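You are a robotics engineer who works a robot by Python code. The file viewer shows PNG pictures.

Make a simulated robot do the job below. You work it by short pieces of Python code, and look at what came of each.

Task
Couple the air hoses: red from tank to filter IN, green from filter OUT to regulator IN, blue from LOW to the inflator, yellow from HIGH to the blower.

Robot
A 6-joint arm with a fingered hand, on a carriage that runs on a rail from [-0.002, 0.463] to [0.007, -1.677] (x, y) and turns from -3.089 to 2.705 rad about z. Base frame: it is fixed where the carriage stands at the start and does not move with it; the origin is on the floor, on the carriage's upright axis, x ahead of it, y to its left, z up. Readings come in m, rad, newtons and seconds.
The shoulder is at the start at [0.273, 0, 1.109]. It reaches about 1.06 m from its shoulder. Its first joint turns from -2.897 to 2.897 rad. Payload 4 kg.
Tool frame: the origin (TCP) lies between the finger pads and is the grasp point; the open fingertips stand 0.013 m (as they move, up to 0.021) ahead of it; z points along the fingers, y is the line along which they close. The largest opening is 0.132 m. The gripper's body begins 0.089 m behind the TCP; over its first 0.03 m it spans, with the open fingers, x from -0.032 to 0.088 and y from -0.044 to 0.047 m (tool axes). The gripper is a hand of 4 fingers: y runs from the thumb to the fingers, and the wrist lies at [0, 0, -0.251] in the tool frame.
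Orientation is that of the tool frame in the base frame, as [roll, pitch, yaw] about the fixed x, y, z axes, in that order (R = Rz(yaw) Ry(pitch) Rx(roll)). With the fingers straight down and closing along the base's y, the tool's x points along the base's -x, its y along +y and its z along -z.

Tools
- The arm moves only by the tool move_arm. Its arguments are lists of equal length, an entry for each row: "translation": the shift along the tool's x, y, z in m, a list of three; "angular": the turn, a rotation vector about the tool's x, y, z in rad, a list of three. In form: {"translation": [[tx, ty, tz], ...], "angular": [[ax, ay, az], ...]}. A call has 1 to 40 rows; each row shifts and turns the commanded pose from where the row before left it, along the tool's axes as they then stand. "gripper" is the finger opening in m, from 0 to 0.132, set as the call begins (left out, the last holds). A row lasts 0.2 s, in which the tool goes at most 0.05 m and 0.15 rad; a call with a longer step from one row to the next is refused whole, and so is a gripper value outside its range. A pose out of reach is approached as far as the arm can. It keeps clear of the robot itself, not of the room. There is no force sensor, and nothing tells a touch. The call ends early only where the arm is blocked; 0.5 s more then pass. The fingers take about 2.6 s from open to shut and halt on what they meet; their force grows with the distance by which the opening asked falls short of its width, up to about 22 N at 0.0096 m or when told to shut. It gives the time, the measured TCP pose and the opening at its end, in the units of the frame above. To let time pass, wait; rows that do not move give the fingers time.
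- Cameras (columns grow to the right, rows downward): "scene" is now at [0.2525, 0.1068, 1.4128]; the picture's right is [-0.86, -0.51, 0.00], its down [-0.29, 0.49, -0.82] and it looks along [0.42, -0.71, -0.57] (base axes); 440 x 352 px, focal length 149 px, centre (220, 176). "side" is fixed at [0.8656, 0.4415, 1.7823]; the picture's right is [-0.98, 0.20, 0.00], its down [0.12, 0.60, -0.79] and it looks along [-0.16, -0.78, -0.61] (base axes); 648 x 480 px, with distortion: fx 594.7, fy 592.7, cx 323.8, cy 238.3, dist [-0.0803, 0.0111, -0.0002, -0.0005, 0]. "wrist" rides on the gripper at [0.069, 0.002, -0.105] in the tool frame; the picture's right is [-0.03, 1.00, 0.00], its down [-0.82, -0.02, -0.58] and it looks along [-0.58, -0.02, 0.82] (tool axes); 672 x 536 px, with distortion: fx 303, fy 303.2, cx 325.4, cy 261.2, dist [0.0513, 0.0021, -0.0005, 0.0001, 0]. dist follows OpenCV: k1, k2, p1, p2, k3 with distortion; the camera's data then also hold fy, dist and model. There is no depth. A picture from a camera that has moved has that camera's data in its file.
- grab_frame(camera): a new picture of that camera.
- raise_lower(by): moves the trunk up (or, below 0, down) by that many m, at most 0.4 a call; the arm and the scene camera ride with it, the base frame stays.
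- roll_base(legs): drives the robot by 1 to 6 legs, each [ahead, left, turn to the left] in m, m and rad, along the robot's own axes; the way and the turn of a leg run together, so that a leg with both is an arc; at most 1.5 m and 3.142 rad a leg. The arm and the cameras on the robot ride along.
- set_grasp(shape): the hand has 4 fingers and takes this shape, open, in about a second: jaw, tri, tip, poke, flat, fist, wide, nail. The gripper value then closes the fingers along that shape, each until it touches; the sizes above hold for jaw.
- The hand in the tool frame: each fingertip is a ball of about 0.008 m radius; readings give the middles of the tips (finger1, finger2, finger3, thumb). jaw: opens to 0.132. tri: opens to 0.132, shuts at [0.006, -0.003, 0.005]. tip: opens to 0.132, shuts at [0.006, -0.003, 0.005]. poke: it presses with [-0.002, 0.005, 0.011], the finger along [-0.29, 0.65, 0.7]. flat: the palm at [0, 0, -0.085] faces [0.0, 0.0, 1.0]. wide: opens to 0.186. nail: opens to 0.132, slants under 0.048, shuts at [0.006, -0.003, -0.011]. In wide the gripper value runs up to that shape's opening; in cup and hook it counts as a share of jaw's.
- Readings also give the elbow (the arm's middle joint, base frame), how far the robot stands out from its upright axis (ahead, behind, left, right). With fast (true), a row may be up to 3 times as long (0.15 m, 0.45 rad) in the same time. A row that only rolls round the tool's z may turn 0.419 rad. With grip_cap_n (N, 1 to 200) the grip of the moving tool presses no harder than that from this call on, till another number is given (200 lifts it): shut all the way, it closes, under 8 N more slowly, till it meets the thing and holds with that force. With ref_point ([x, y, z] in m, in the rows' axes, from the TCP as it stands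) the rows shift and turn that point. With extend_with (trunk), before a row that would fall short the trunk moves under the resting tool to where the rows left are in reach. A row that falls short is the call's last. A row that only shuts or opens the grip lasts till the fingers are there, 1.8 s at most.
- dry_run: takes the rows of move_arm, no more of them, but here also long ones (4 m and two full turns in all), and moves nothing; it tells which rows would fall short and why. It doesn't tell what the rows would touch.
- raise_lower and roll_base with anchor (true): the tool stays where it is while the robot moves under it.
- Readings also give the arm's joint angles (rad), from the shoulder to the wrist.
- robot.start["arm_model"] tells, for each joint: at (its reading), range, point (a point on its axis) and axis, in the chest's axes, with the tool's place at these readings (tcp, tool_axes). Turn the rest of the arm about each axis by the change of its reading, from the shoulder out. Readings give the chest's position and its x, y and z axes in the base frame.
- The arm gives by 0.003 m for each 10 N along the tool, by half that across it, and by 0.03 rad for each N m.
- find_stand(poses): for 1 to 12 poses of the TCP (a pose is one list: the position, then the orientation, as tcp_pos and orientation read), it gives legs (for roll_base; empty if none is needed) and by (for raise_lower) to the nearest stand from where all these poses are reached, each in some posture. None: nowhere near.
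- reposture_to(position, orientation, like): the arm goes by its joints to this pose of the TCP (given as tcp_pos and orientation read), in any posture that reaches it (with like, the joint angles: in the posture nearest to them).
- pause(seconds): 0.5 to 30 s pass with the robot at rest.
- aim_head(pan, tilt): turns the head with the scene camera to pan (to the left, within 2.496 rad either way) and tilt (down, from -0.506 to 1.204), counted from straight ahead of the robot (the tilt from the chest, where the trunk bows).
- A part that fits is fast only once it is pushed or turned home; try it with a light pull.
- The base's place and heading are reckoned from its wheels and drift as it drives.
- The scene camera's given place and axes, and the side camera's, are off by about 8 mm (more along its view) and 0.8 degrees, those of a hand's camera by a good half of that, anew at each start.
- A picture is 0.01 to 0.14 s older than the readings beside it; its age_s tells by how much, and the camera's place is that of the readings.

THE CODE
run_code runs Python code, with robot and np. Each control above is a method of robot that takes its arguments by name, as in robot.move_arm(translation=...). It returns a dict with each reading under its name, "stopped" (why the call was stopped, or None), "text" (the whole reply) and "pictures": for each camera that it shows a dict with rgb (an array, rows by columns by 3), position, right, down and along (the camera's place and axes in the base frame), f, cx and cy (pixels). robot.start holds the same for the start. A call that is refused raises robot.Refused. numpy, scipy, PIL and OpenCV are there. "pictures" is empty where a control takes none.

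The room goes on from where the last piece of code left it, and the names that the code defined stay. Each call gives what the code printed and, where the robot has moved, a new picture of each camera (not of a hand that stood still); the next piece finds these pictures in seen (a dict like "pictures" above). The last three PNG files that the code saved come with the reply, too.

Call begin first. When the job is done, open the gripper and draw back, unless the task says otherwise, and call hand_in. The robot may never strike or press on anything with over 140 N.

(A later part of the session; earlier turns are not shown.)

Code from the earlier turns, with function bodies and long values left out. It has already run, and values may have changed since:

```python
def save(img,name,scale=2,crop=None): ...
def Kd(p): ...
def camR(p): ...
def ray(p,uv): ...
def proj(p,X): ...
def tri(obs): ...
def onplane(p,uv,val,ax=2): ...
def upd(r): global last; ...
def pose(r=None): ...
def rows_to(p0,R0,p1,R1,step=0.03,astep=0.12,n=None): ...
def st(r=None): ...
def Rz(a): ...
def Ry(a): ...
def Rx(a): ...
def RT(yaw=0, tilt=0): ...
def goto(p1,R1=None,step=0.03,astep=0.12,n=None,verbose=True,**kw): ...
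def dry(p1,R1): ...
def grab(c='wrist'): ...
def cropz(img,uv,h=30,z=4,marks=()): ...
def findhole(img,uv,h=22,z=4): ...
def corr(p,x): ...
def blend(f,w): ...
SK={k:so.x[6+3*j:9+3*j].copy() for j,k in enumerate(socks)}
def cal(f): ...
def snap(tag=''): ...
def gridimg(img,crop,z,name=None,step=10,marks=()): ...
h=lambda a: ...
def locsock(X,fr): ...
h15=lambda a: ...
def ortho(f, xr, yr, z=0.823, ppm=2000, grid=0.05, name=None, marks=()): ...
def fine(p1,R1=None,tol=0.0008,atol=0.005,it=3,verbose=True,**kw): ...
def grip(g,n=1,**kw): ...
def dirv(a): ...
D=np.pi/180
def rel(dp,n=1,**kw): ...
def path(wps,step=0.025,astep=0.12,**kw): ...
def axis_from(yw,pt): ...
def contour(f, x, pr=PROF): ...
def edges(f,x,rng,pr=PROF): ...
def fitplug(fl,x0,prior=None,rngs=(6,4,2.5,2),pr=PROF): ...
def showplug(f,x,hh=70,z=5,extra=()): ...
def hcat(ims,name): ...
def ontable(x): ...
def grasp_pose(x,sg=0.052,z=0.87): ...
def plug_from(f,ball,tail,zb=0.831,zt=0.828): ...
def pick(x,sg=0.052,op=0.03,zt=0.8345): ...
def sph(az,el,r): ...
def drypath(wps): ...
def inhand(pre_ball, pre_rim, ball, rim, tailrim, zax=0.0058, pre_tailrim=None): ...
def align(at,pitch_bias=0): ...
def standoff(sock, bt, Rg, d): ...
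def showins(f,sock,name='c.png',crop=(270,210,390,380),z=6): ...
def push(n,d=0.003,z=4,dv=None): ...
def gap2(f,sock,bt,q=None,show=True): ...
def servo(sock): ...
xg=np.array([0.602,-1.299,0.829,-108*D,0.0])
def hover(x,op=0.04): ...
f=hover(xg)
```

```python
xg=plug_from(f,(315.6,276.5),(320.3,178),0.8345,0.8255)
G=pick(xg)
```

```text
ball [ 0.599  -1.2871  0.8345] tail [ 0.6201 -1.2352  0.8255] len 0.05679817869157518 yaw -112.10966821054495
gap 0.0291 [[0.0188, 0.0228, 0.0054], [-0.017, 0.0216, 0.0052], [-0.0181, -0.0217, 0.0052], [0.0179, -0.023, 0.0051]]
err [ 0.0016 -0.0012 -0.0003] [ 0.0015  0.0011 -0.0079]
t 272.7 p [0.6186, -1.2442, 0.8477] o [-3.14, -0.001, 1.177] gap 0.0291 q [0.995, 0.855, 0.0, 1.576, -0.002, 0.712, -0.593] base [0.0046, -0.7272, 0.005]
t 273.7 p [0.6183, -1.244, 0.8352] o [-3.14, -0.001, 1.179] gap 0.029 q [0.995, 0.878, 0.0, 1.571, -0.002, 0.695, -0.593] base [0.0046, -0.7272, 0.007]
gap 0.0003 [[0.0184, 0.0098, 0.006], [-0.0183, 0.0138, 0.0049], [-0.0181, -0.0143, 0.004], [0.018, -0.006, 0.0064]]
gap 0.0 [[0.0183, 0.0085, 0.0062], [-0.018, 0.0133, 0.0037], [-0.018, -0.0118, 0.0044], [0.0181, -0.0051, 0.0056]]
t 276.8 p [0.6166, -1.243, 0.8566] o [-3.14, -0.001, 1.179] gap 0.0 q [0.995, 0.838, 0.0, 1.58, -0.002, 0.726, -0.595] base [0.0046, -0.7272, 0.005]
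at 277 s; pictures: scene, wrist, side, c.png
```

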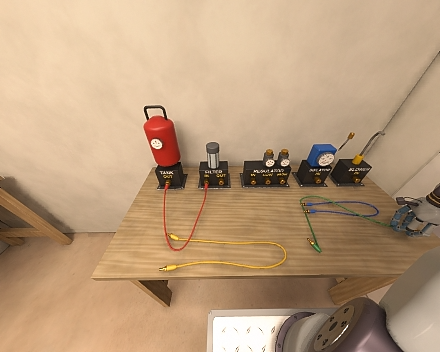

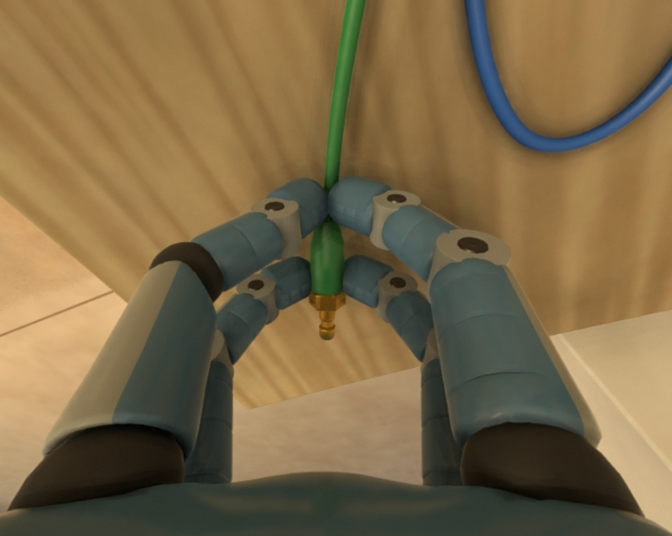

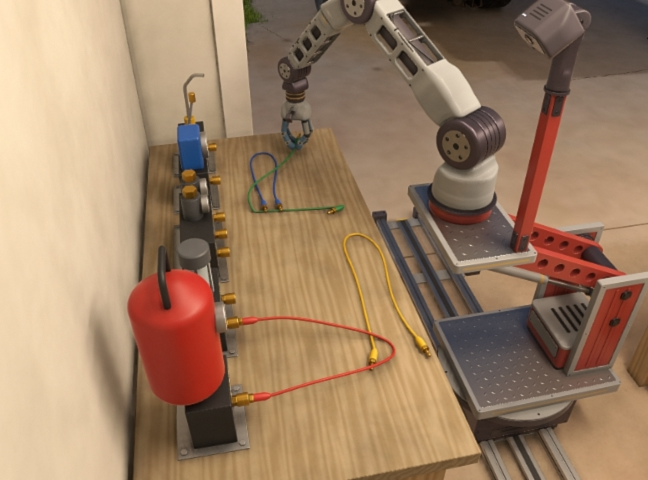

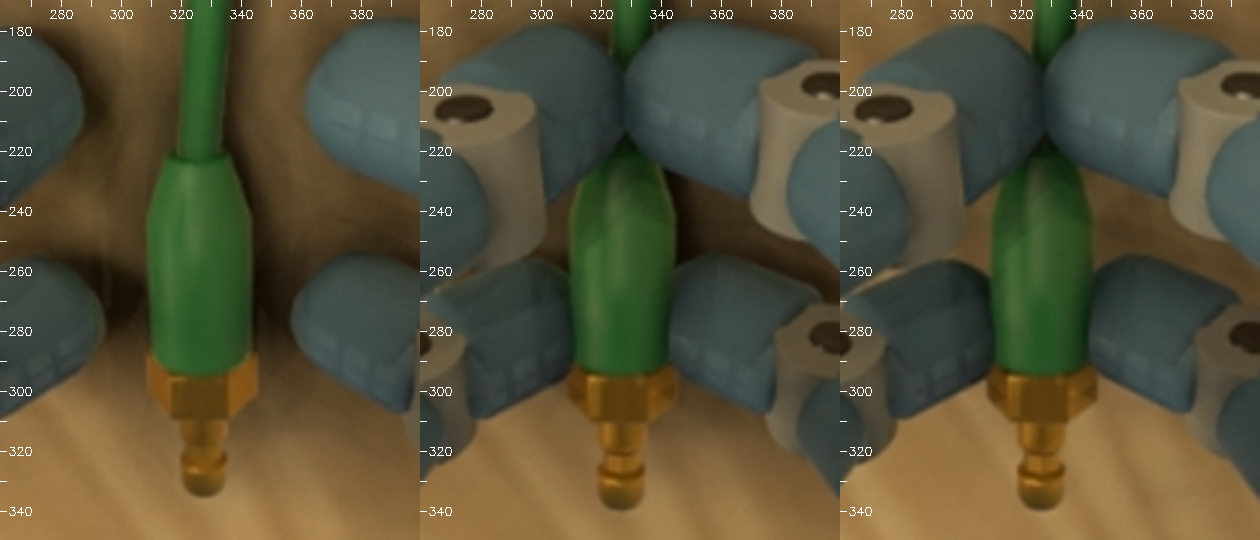

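```python
pre=((327.5,327.7),(326.5,295)); ptr=(325.5,224)
bt,at=inhand(*pre,(327,332),(327.5,294.7),(327.5,222),pre_tailrim=ptr,zax=0.004)
path([([0.66,-1.19,0.91],RT(-100*D)),([0.72,-1.12,0.95],RT(-78*D)),([0.77,-0.98,0.97],RT(-50*D))],step=0.02,astep=0.08);
```

```text
pre [-0.0441 -0.0008 -0.0028] [ 0.1516 12.2995] [-0.1 -0.2  0.2  0.6  0.  -0.1 -0.4]
held [-0.0432 -0.0009 -0.0063] [-0.9892 18.8245] [ 0.1 -0.2 -0.1  0.6  0.1 -0.6 -0.2]
err [ 0.0004 -0.0008  0.0024] [-0.0001 -0.0061  0.0011]
t 281.1 p [0.7704, -0.9808, 0.9724] o [3.137, 0.004, 2.27] gap 0.0 q [0.483, 0.543, 0.0, 1.78, 0.003, 0.812, -1.182] base [0.0046, -0.7272, 0.005]
at 281 s; pictures: scene, wrist, side
```

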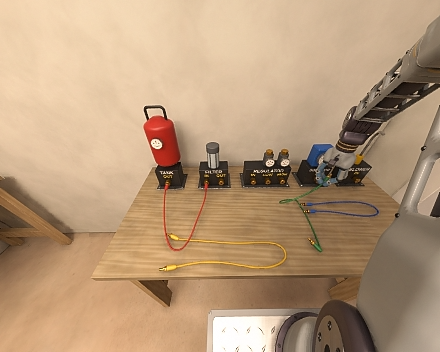

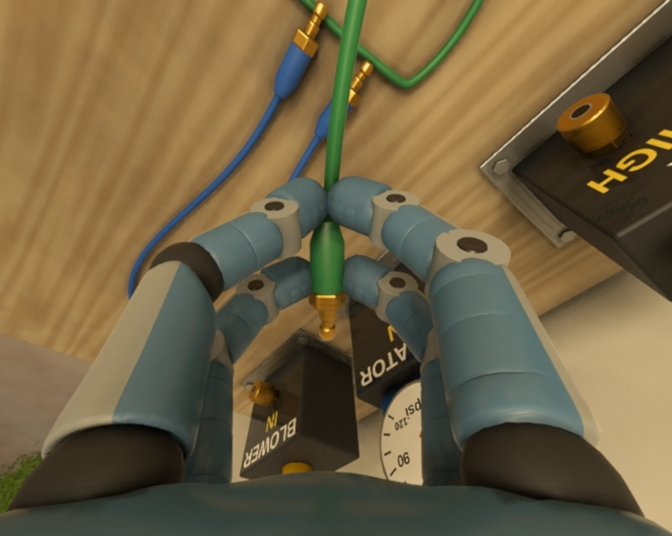

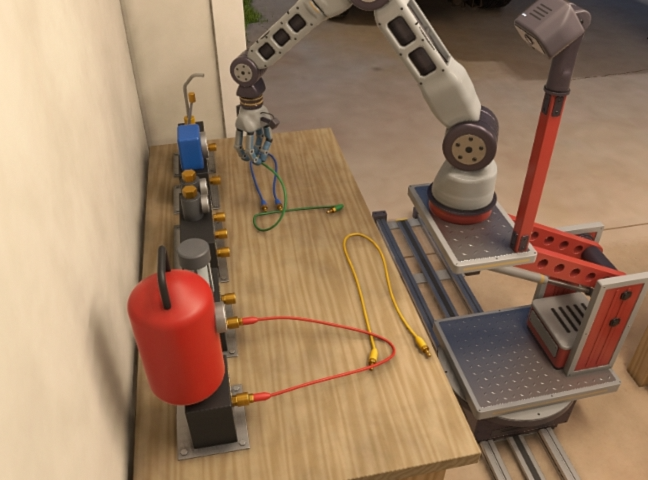

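```python
path([([0.77,-0.80,0.98],RT(-30*D)),([0.76,-0.66,0.97],RT(-15*D))],step=0.02,astep=0.08);
```

```text
err [ 0.0007  0.0007 -0.0001] [ 0.0022 -0.0016  0.0012]
t 286.5 p [0.7607, -0.6593, 0.9699] o [3.139, 0.001, 2.881] gap 0.0 q [-0.126, 0.428, 0.0, 2.004, 0.002, 0.709, -1.182] base [0.0046, -0.7272, 0.005]
at 286 s; pictures: scene, wrist, side
```

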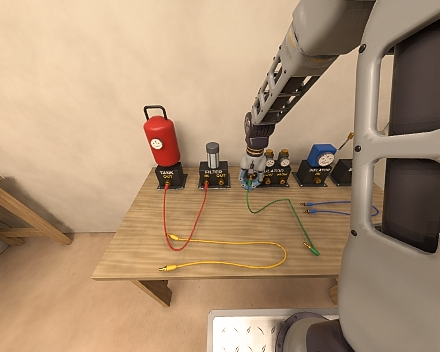

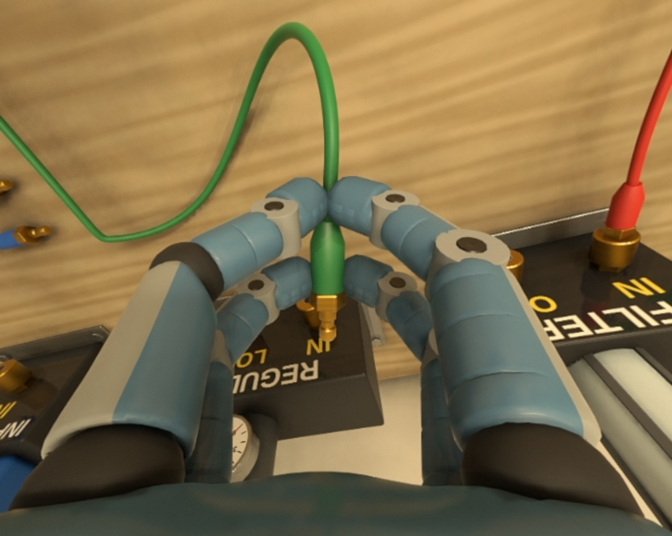

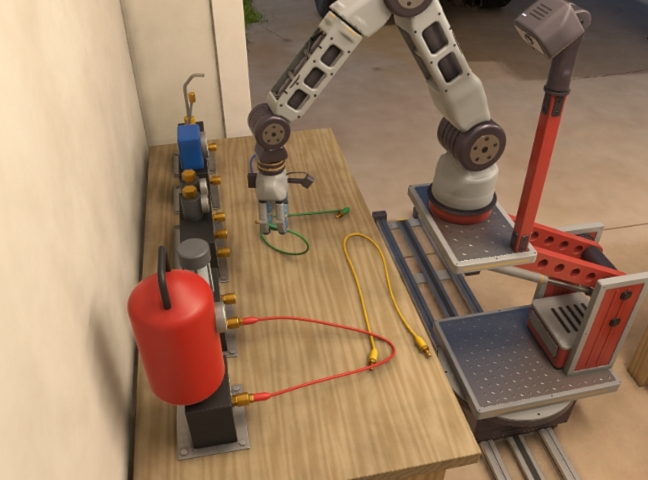

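```python
Ri=RT(0,-4*D)@Rz(np.arctan2(at[1],-at[0]))
P=standoff(SK['filtout'],bt,Ri,0.03); print(P)
path([([0.76,-0.57,0.92],RT(-5*D,-2*D)),(P-[0.02,0,0],Ri)],step=0.015,astep=0.08)
goto(P,Ri,step=0.01); f=snap(); a=showins(f,SK['filtout'],None,(270,170,390,400),4)
grip(0.006); f=snap(); b=showins(f,SK['filtout'],None,(270,170,390,400),4); hcat([a,b],'c.png')
```

```text
[ 0.7979 -0.5417  0.865 ]
err [-0.0009 -0.0019 -0.0028] [-0.0079  0.0081 -0.0011]
t 290.5 p [0.777, -0.5436, 0.8622] o [-3.135, -0.078, -3.126] gap 0.0 q [-0.332, 0.717, 0.0, 1.834, 0.03, 0.667, -1.272] base [0.0045, -0.7272, 0.005]
err [-0.0005  0.0001  0.0011] [0.0004 0.0012 0.0003]
t 291.6 p [0.7974, -0.5416, 0.8661] o [3.14, -0.071, -3.124] gap 0.0 q [-0.321, 0.738, 0.0, 1.77, 0.035, 0.7, -1.286] base [0.0046, -0.7272, 0.005]
gap 0.0052 [[0.0178, 0.0114, 0.0051], [-0.0177, 0.0115, 0.0055], [-0.0181, -0.0113, 0.0054], [0.0187, -0.0114, 0.0063]]
at 293 s; pictures: scene, wrist, side, c.png
```

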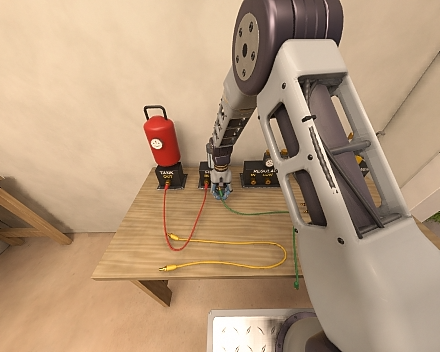

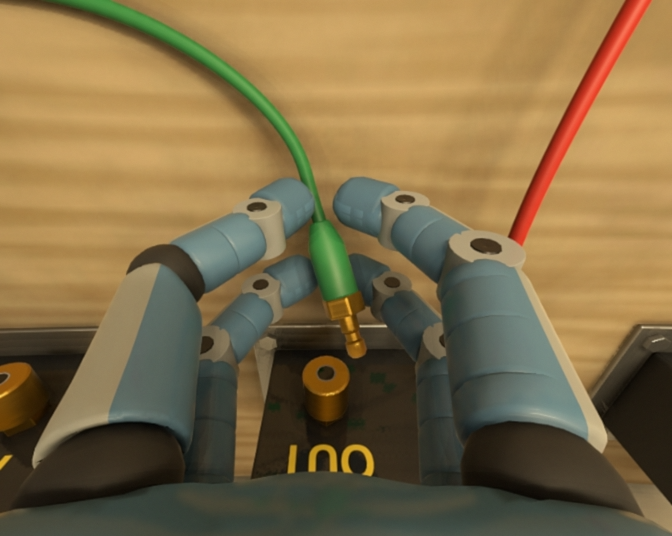

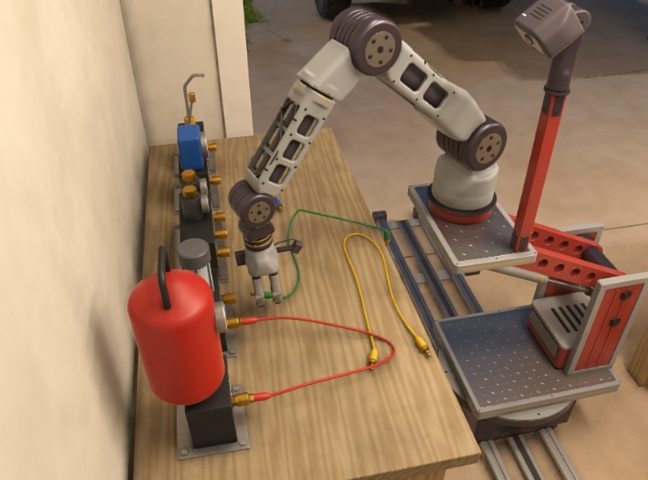

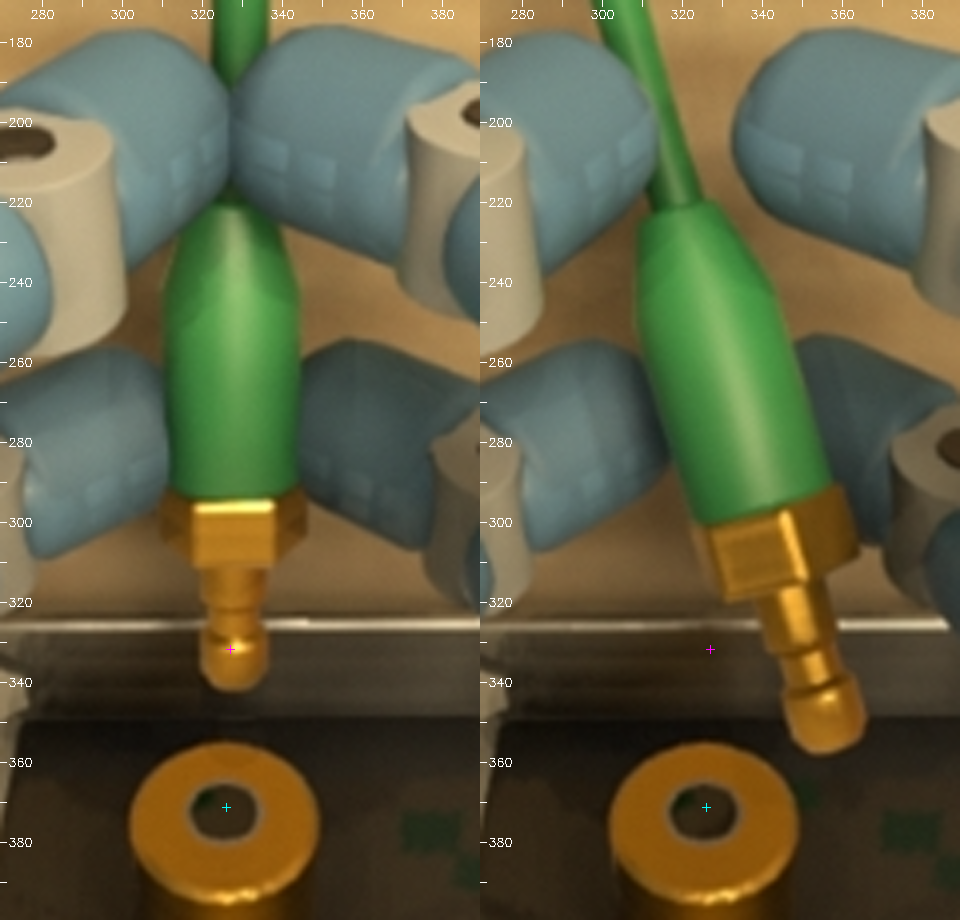

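```python
sd=grab('side'); sc=grab('scene')
hcat([gridimg(sd['rgb'],(270,180,420,320),5),gridimg(sc['rgb'],(210,180,330,310),5)],'c.png')
print(onplane(sd,(386,228),0.824),onplane(sd,(296,211),0.824),onplane(sd,(372,212),0.82))
```

```text
[ 0.4384 -0.7959  0.824 ] [ 0.6644 -0.9251  0.824 ] [ 0.4539 -0.8827  0.82  ]
at 295 s; pictures: c.png
```

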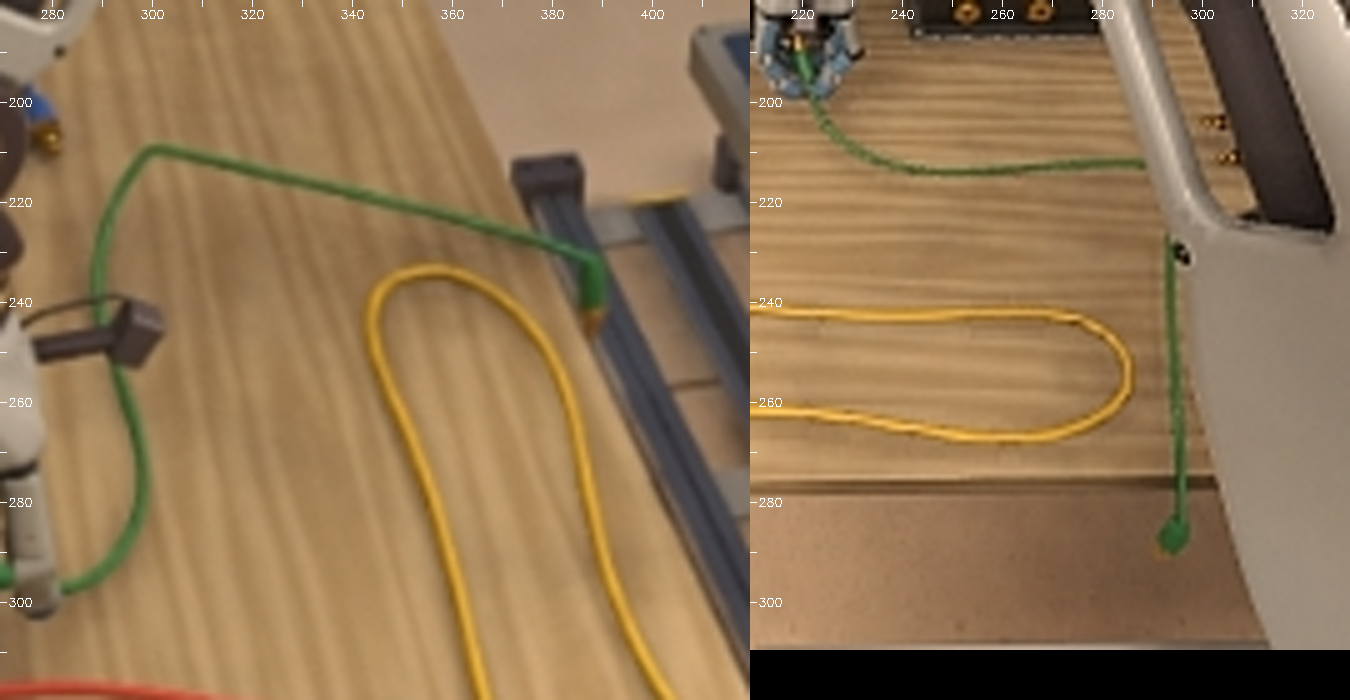

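```python
goto([0.80,-0.56,0.85],RT(15*D),step=0.008,astep=0.05)
fine([0.80,-0.56,0.8365],RT(15*D),step=0.005,it=0)
a=snap(); grip(0.032); b=snap()
hcat([gridimg(f['rgb'],(250,170,420,370),4) for f in (a,b)],'c.png')
```

```text
err [ 0.0006 -0.0001  0.0005] [ 0.0021 -0.0056 -0.0032]
t 298.5 p [0.8006, -0.5601, 0.8505] o [3.141, 0.006, -2.883] gap 0.0062 q [-0.298, 0.733, 0.0, 1.845, 0.0, 0.559, -1.525] base [0.0046, -0.7272, 0.007]
err [-0.0005 -0.0001 -0.0012] [-0.0006 -0.0002  0.0028]
t 299.5 p [0.7995, -0.5601, 0.8353] o [-3.141, 0.0, -2.877] gap 0.0064 q [-0.298, 0.761, 0.0, 1.838, 0.002, 0.543, -1.532] base [0.0046, -0.7272, 0.005]
gap 0.032 [[0.0179, 0.0243, 0.0046], [-0.0184, 0.0247, 0.0046], [-0.0181, -0.0243, 0.0047], [0.0192, -0.0244, 0.0047]]
at 300 s; pictures: scene, wrist, side, c.png
```

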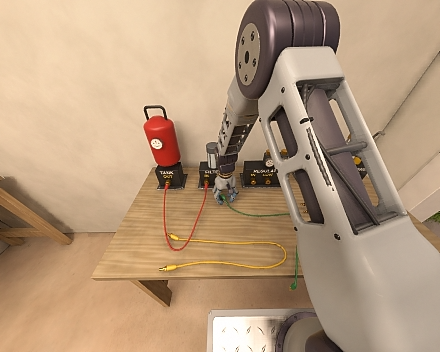

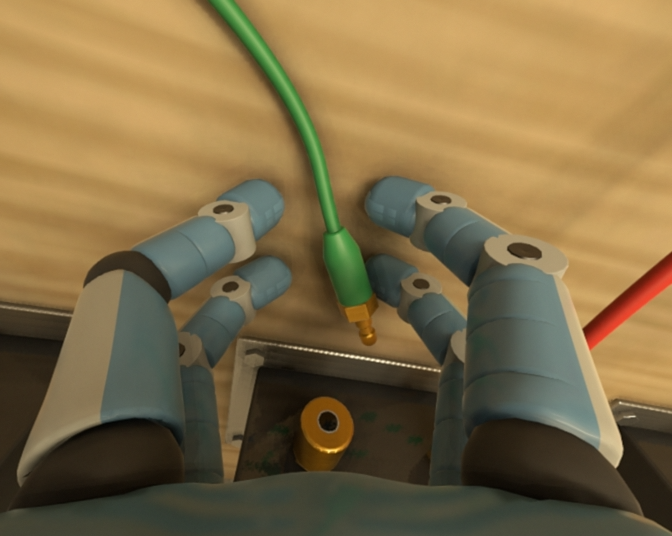

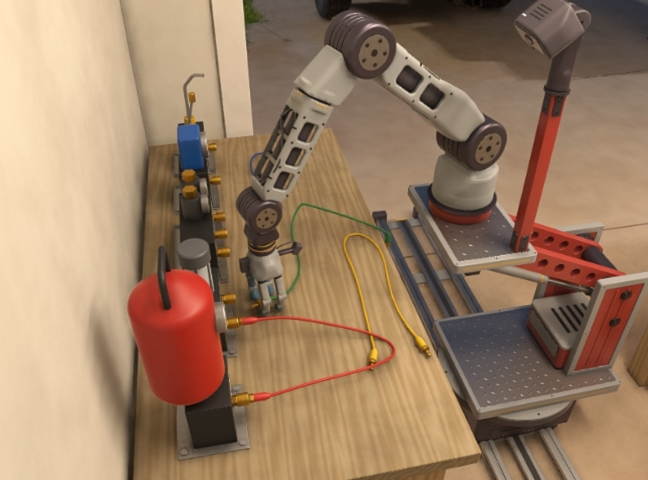

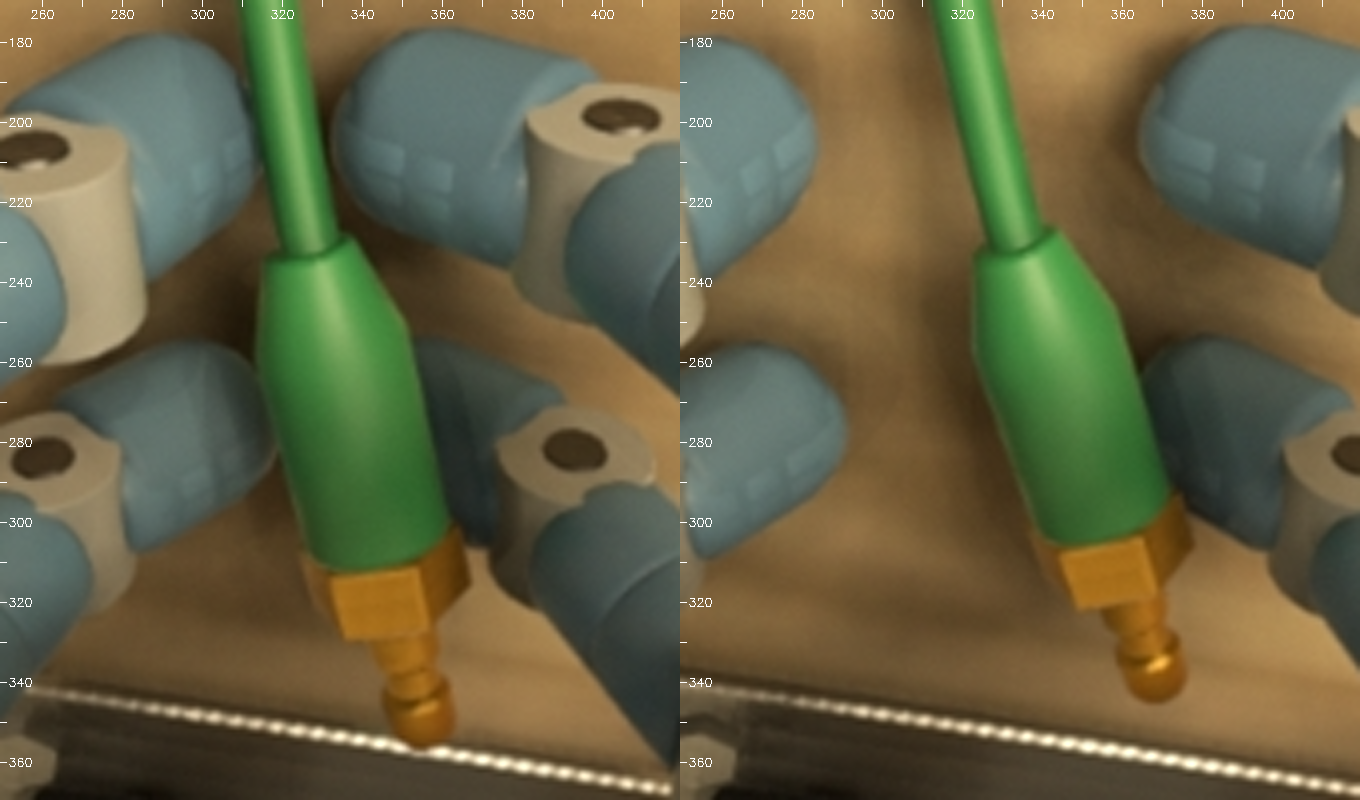

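```python
grip(0.052); b=snap()
hcat([gridimg(b['rgb'],(250,120,450,370),4),gridimg(grab('side')['rgb'],(220,180,420,320),4)],'c.png')
```

```text
gap 0.0519 [[0.0186, 0.0344, 0.005], [-0.0177, 0.0327, 0.0055], [-0.0175, -0.0336, 0.0047], [0.0193, -0.0335, 0.0052]]
at 301 s; pictures: scene, wrist, side, c.png
```

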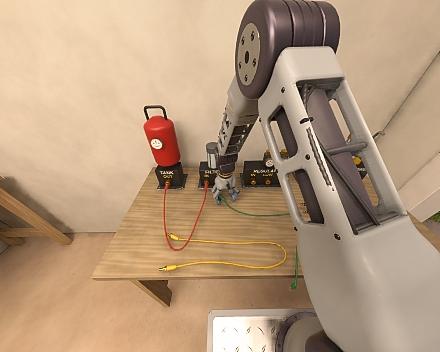

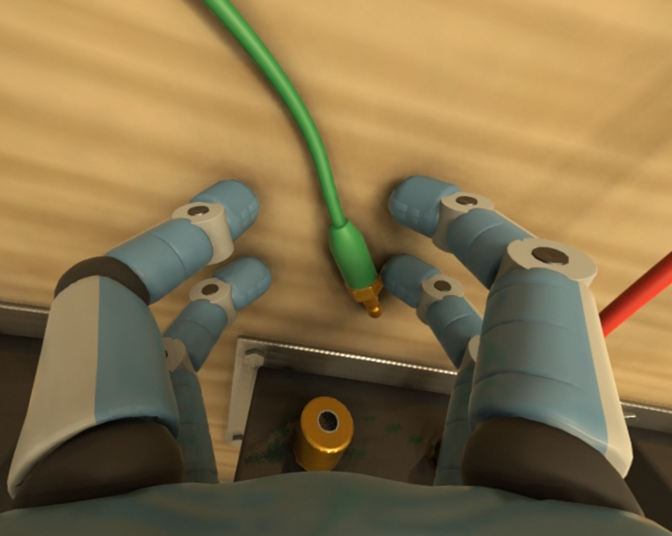

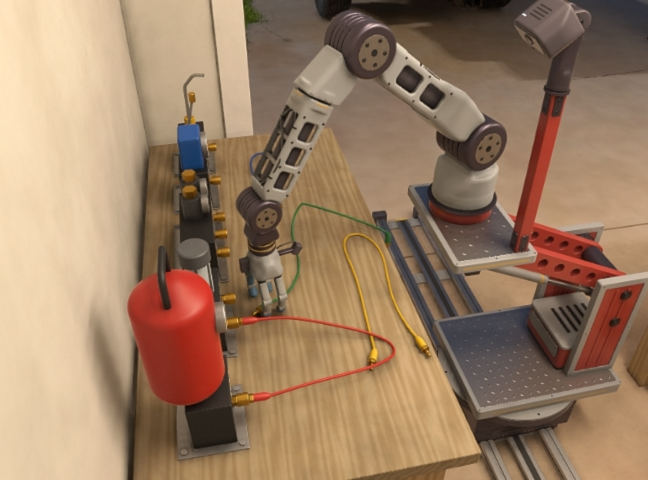

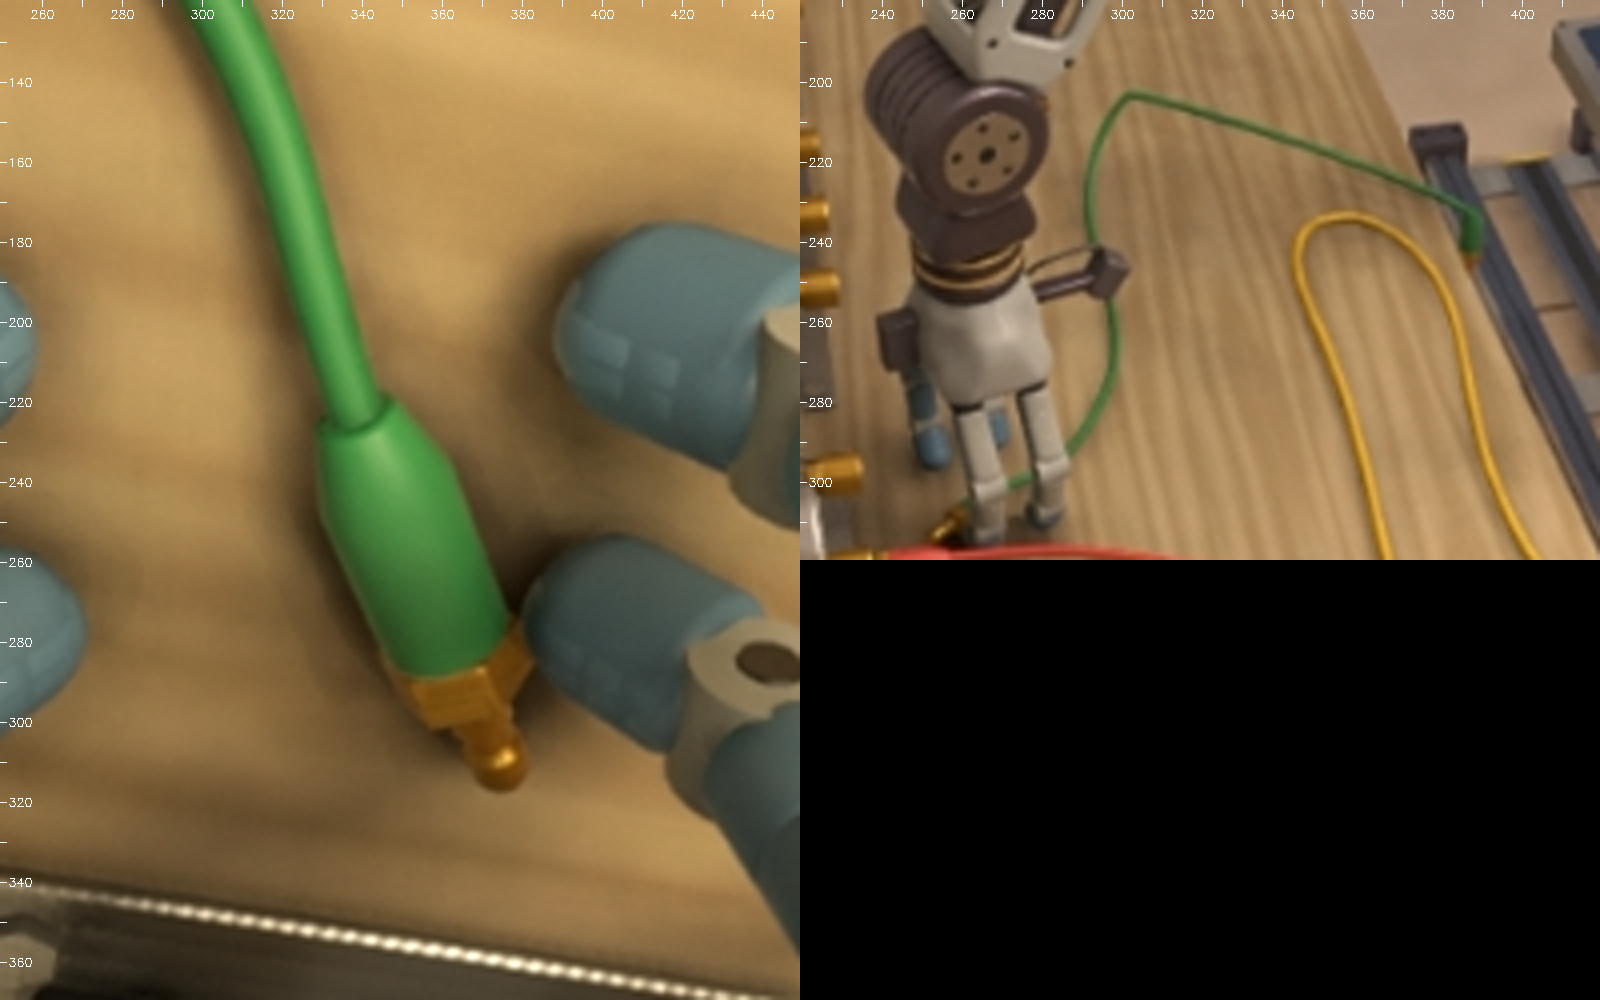

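```python
xg=plug_from(b,(374.5,311),(338.5,223.5),0.828,0.830)
rel([0,0,0.02],2); P,Rg=grasp_pose(xg,z=0.857); goto(P,Rg,astep=0.08); f=snap(); gridimg(f['rgb'],(240,150,410,340),5,'c.png');
```

```text
ball [ 0.8361 -0.5257  0.828 ] tail [ 0.7899 -0.5584  0.83  ] len 0.056636841100484635 yaw 35.249332496827286
err [ 0.0011  0.0007 -0.0013] [-0.0001  0.0012  0.0024]
t 303.4 p [0.7978, -0.5528, 0.8557] o [3.141, -0.001, -2.524] gap 0.0517 q [-0.311, 0.723, 0.0, 1.843, 0.0, 0.578, -1.869] base [0.0046, -0.7272, 0.005]
at 303 s; pictures: scene, wrist, side, c.png
```

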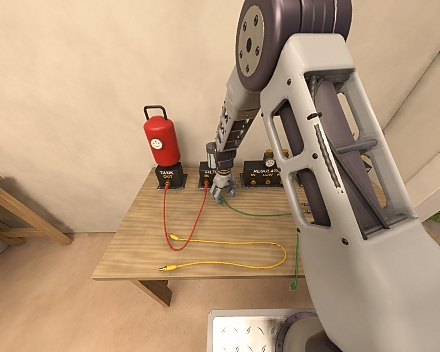

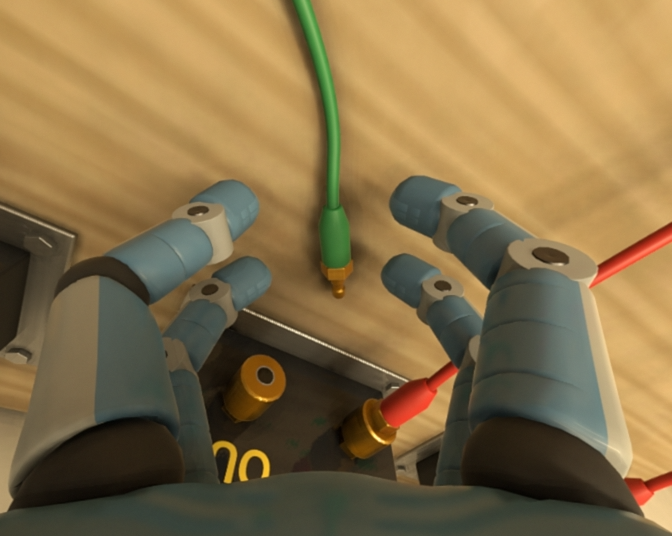

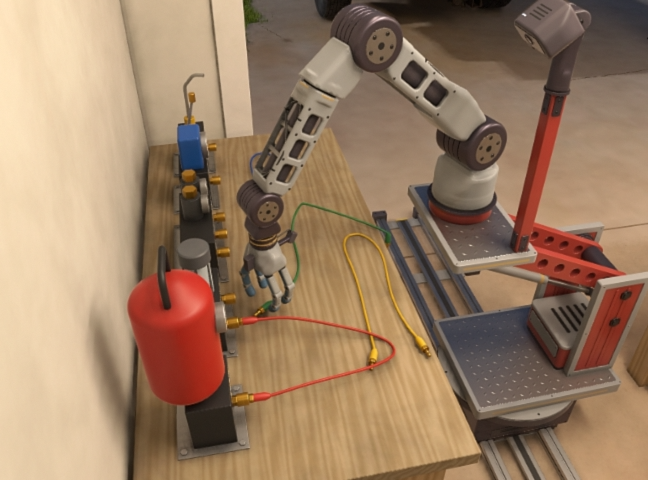

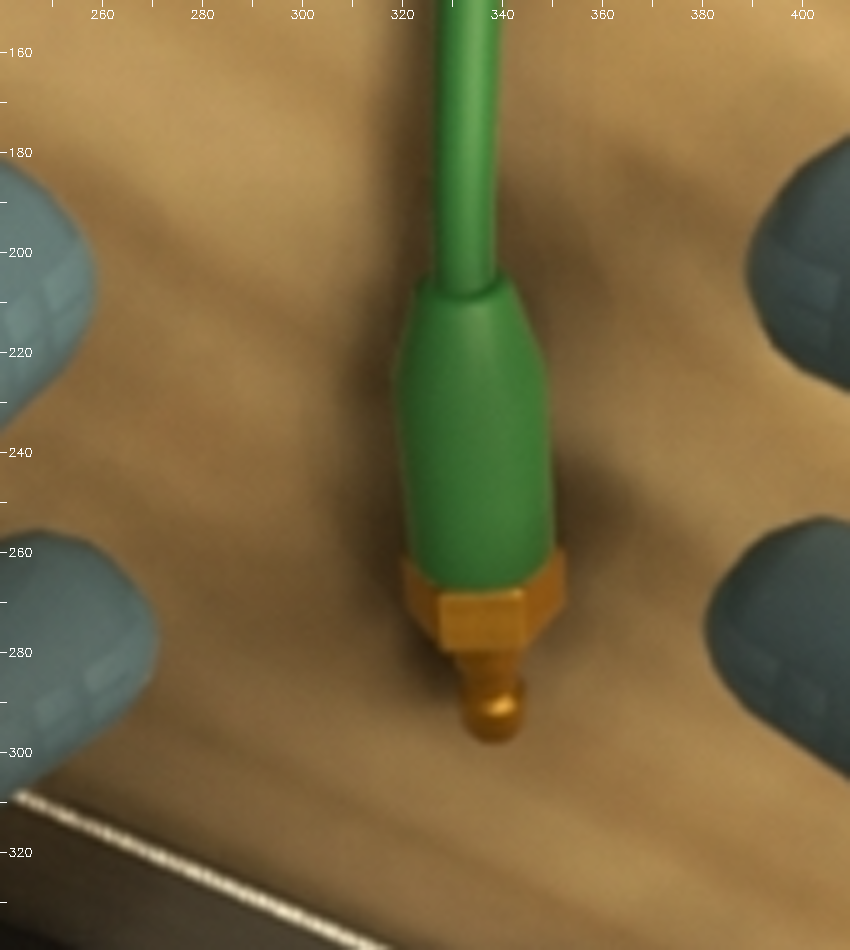

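```python
xg=plug_from(f,(338.3,291.8),(332.3,205.5),0.828,0.830)
G=pick(xg)
```

```text
ball [ 0.8337 -0.5205  0.828 ] tail [ 0.7899 -0.5558  0.83  ] len 0.05626393207664777 yaw 38.858290491986345
gap 0.0289 [[0.0186, 0.0209, 0.0051], [-0.0177, 0.0211, 0.0045], [-0.0184, -0.0212, 0.0054], [0.0186, -0.0217, 0.0056]]
err [-0.      0.0003 -0.001 ] [ 0.0019  0.0002 -0.0016]
t 306.3 p [0.7961, -0.5505, 0.847] o [3.14, 0.001, -2.465] gap 0.0302 q [-0.316, 0.737, 0.0, 1.843, 0.0, 0.562, -1.925] base [0.0046, -0.7272, 0.005]
t 307.5 p [0.7948, -0.5494, 0.8352] o [3.14, 0.001, -2.465] gap 0.0302 q [-0.319, 0.763, 0.0, 1.841, 0.002, 0.539, -1.923] base [0.0046, -0.7272, 0.005]
gap 0.0016 [[0.018, 0.0096, 0.007], [-0.0186, 0.0142, 0.005], [-0.0185, -0.0143, 0.0047], [0.0179, -0.0097, 0.0064]]
gap 0.0018 [[0.0185, 0.0081, 0.0061], [-0.0181, 0.0132, 0.0039], [-0.0174, -0.0115, 0.0048], [0.0183, -0.009, 0.0067]]
t 310.6 p [0.7956, -0.5497, 0.8594] o [3.14, 0.0, -2.467] gap 0.0017 q [-0.316, 0.716, 0.0, 1.847, 0.002, 0.579, -1.925] base [0.0046, -0.7272, 0.005]
at 311 s; pictures: scene, wrist, side, c.png
```

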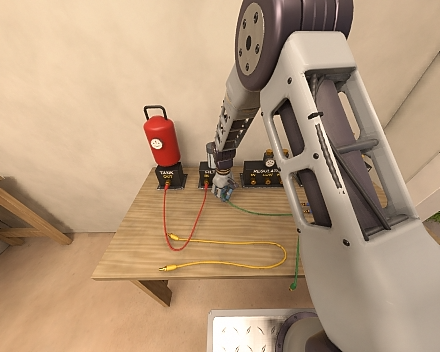

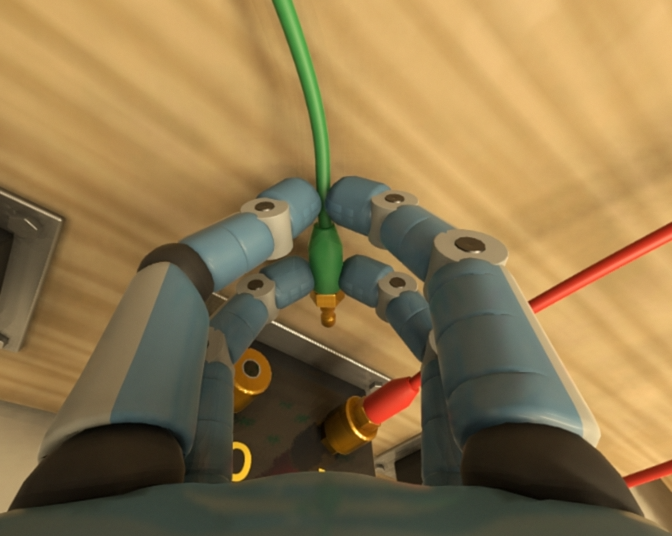

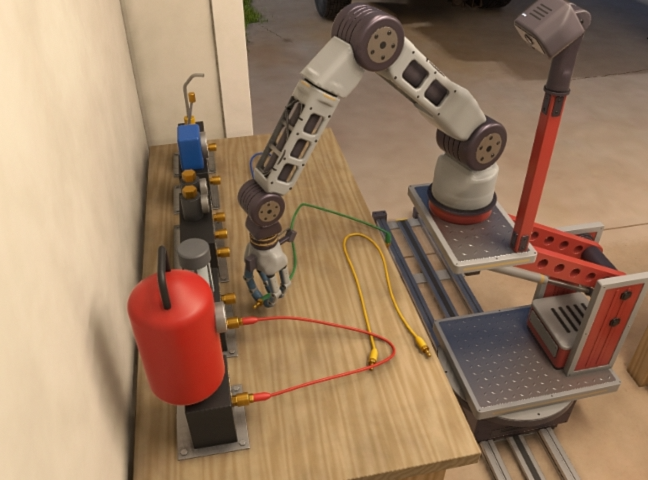

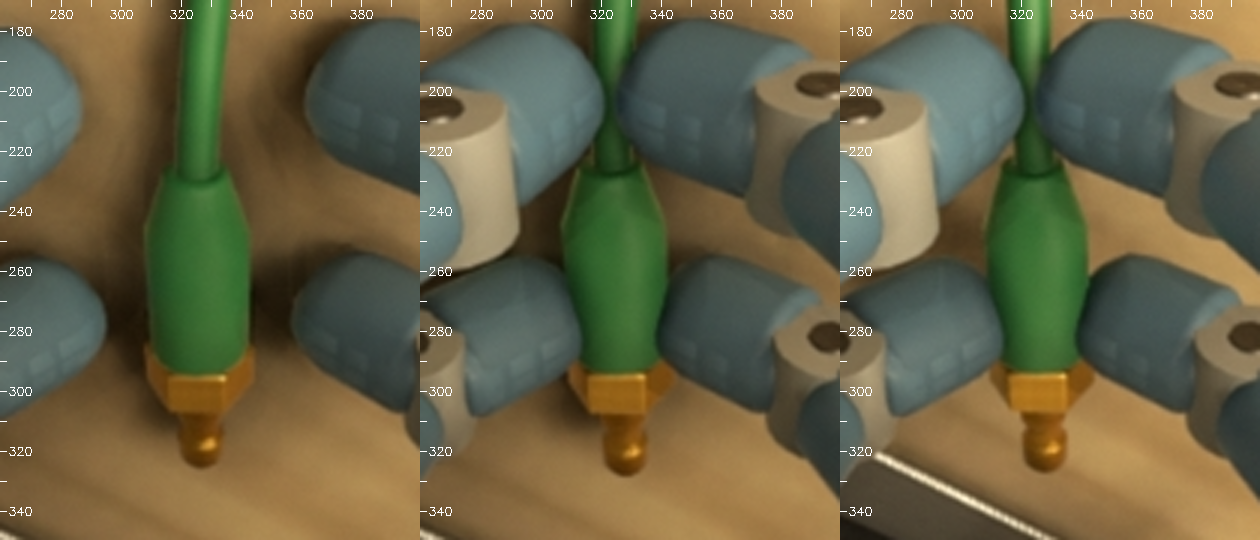

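```python
pre=((326.7,318.3),(326,294.3)); ptr=(324,230)
bt,at=inhand(*pre,(328,319.7),(326.3,293.5),(324,228.5),pre_tailrim=ptr)
Ri=RT(0,0)@Rz(np.arctan2(at[1],-at[0]))
P=standoff(SK['filtout'],bt,Ri,0.025); print(P)
path([([0.797,-0.545,0.872],RT(20*D)),(P,Ri)],step=0.01,astep=0.06)
f=snap(); showins(f,SK['filtout']);
```

```text
pre [-0.0458 -0.0011  0.0053] [0.4748 0.9278] [ 0.1 -0.2 -0.1  0.5  0.   0.1 -0.2]
held [-0.0458 -0.0005  0.0044] [1.1154 3.2439] [-0.1 -0.4  0.2  0.8 -0.1 -0.5 -0.1]
[ 0.8006 -0.5405  0.8727]
err [-0.0004 -0.0006 -0.0001] [-0.0056 -0.0009  0.0079]
t 315.5 p [0.8002, -0.5411, 0.8726] o [-3.136, 0.001, 3.13] gap 0.0017 q [-0.333, 0.703, 0.0, 1.819, -0.01, 0.62, -1.211] base [0.0046, -0.7272, 0.005]
at 316 s; pictures: scene, wrist, side, c.png
```

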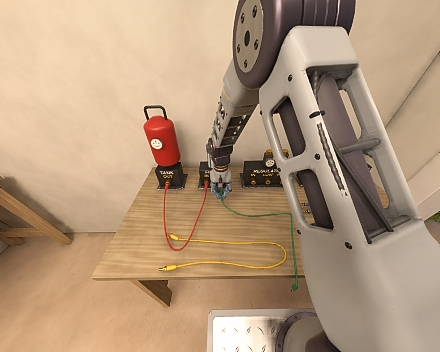

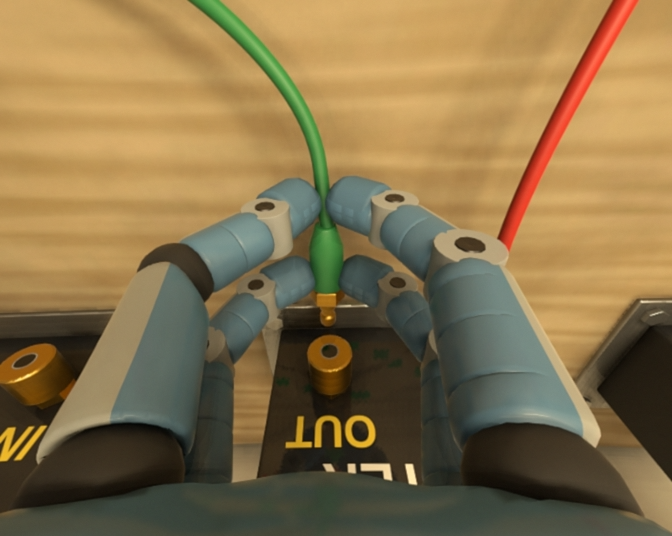

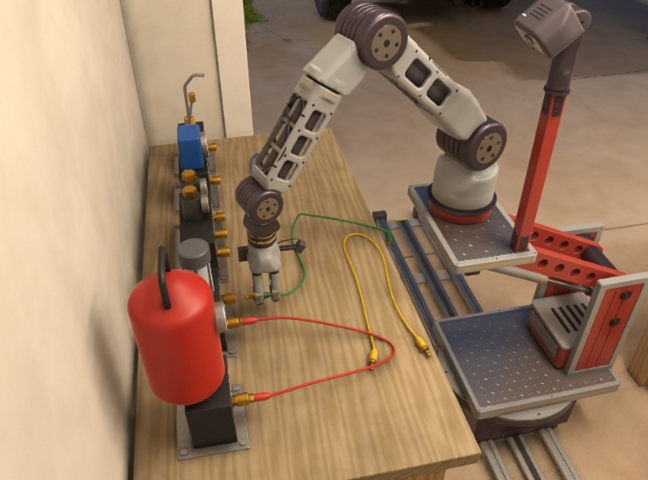

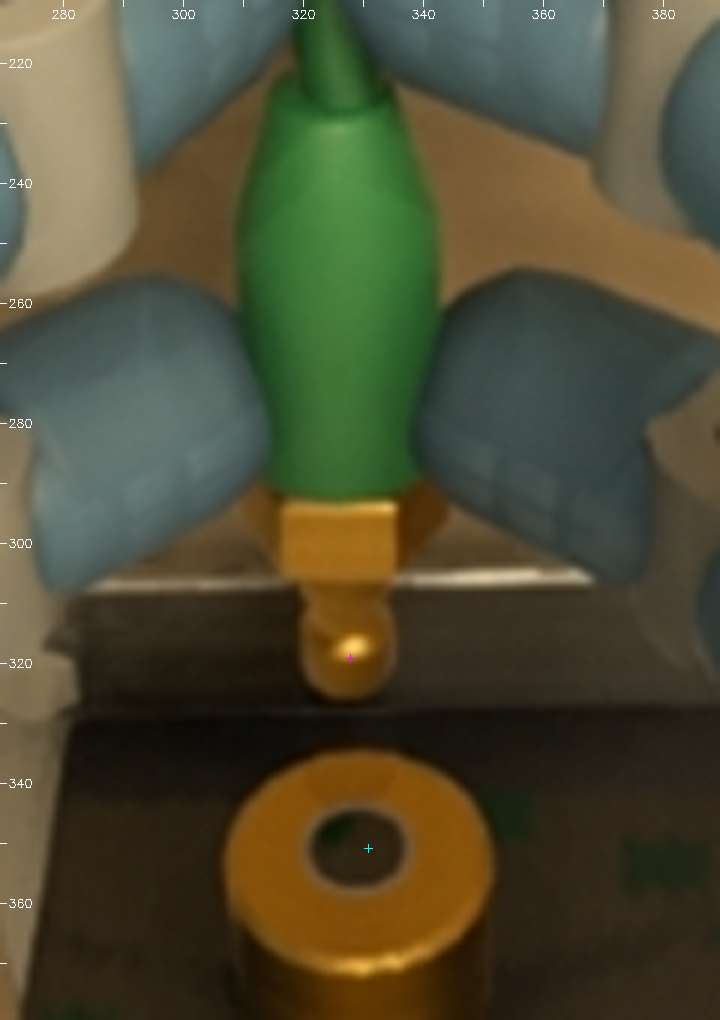

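```python
bt,at=inhand(*pre,(327.5,318.7),(326,293),(324.5,229.5),pre_tailrim=ptr)
def servo(sock,dz=0.0008):
    o=np.array([0,0,dz])
    f=snap(); g=gap2(f,sock,bt)+o
    rel(g-[0.015,0,0],2); f=snap(); g=gap2(f,sock,bt)+o
    if abs(g[1])>0.0008 or abs(g[2])>0.0008:
        rel(g-[0.0145,0,0],1); f=snap(); g=gap2(f,sock,bt)+o
    rel(g-[0.008,0,0],2); st()
servo(SK['filtout']); push(4)
```

```text
pre [-0.0458 -0.0011  0.0053] [0.4748 0.9278] [ 0.1 -0.2 -0.1  0.5  0.   0.1 -0.2]
held [-0.0459 -0.0008  0.0053] [0.6098 1.7666] [-0.2 -0.6  0.3  1.2 -0.1 -0.7 -0.2]
hole px [328.9851 350.5902] X [ 0.869  -0.5429  0.87  ] ball [ 0.8458 -0.5433  0.8675] gap [0.0231 0.0004 0.0025]
hole px [328.3677 336.3494] X [ 0.8695 -0.543   0.87  ] ball [ 0.8545 -0.5432  0.8708] gap [ 0.0151  0.0003 -0.0008]
t 316.9 p [0.8162, -0.5397, 0.8746] o [-3.136, 0.001, 3.132] gap 0.0017 q [-0.325, 0.723, 0.0, 1.766, -0.009, 0.653, -1.222] base [0.0045, -0.7272, 0.005]
0 moved [ 2.9 -0.7  1.7] [-3.136, 0.001, 3.132] 0.0017
1 moved [ 5.1 -1.1  0.4] [-3.136, 0.001, 3.132] 0.0017
2 moved [ 8.4 -0.9  1.1] [-3.136, 0.003, 3.132] 0.0017
3 moved [11.  -0.9  1.1] [-3.136, -0.001, 3.132] 0.0017
at 319 s; pictures: scene, wrist, side, c.png
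```

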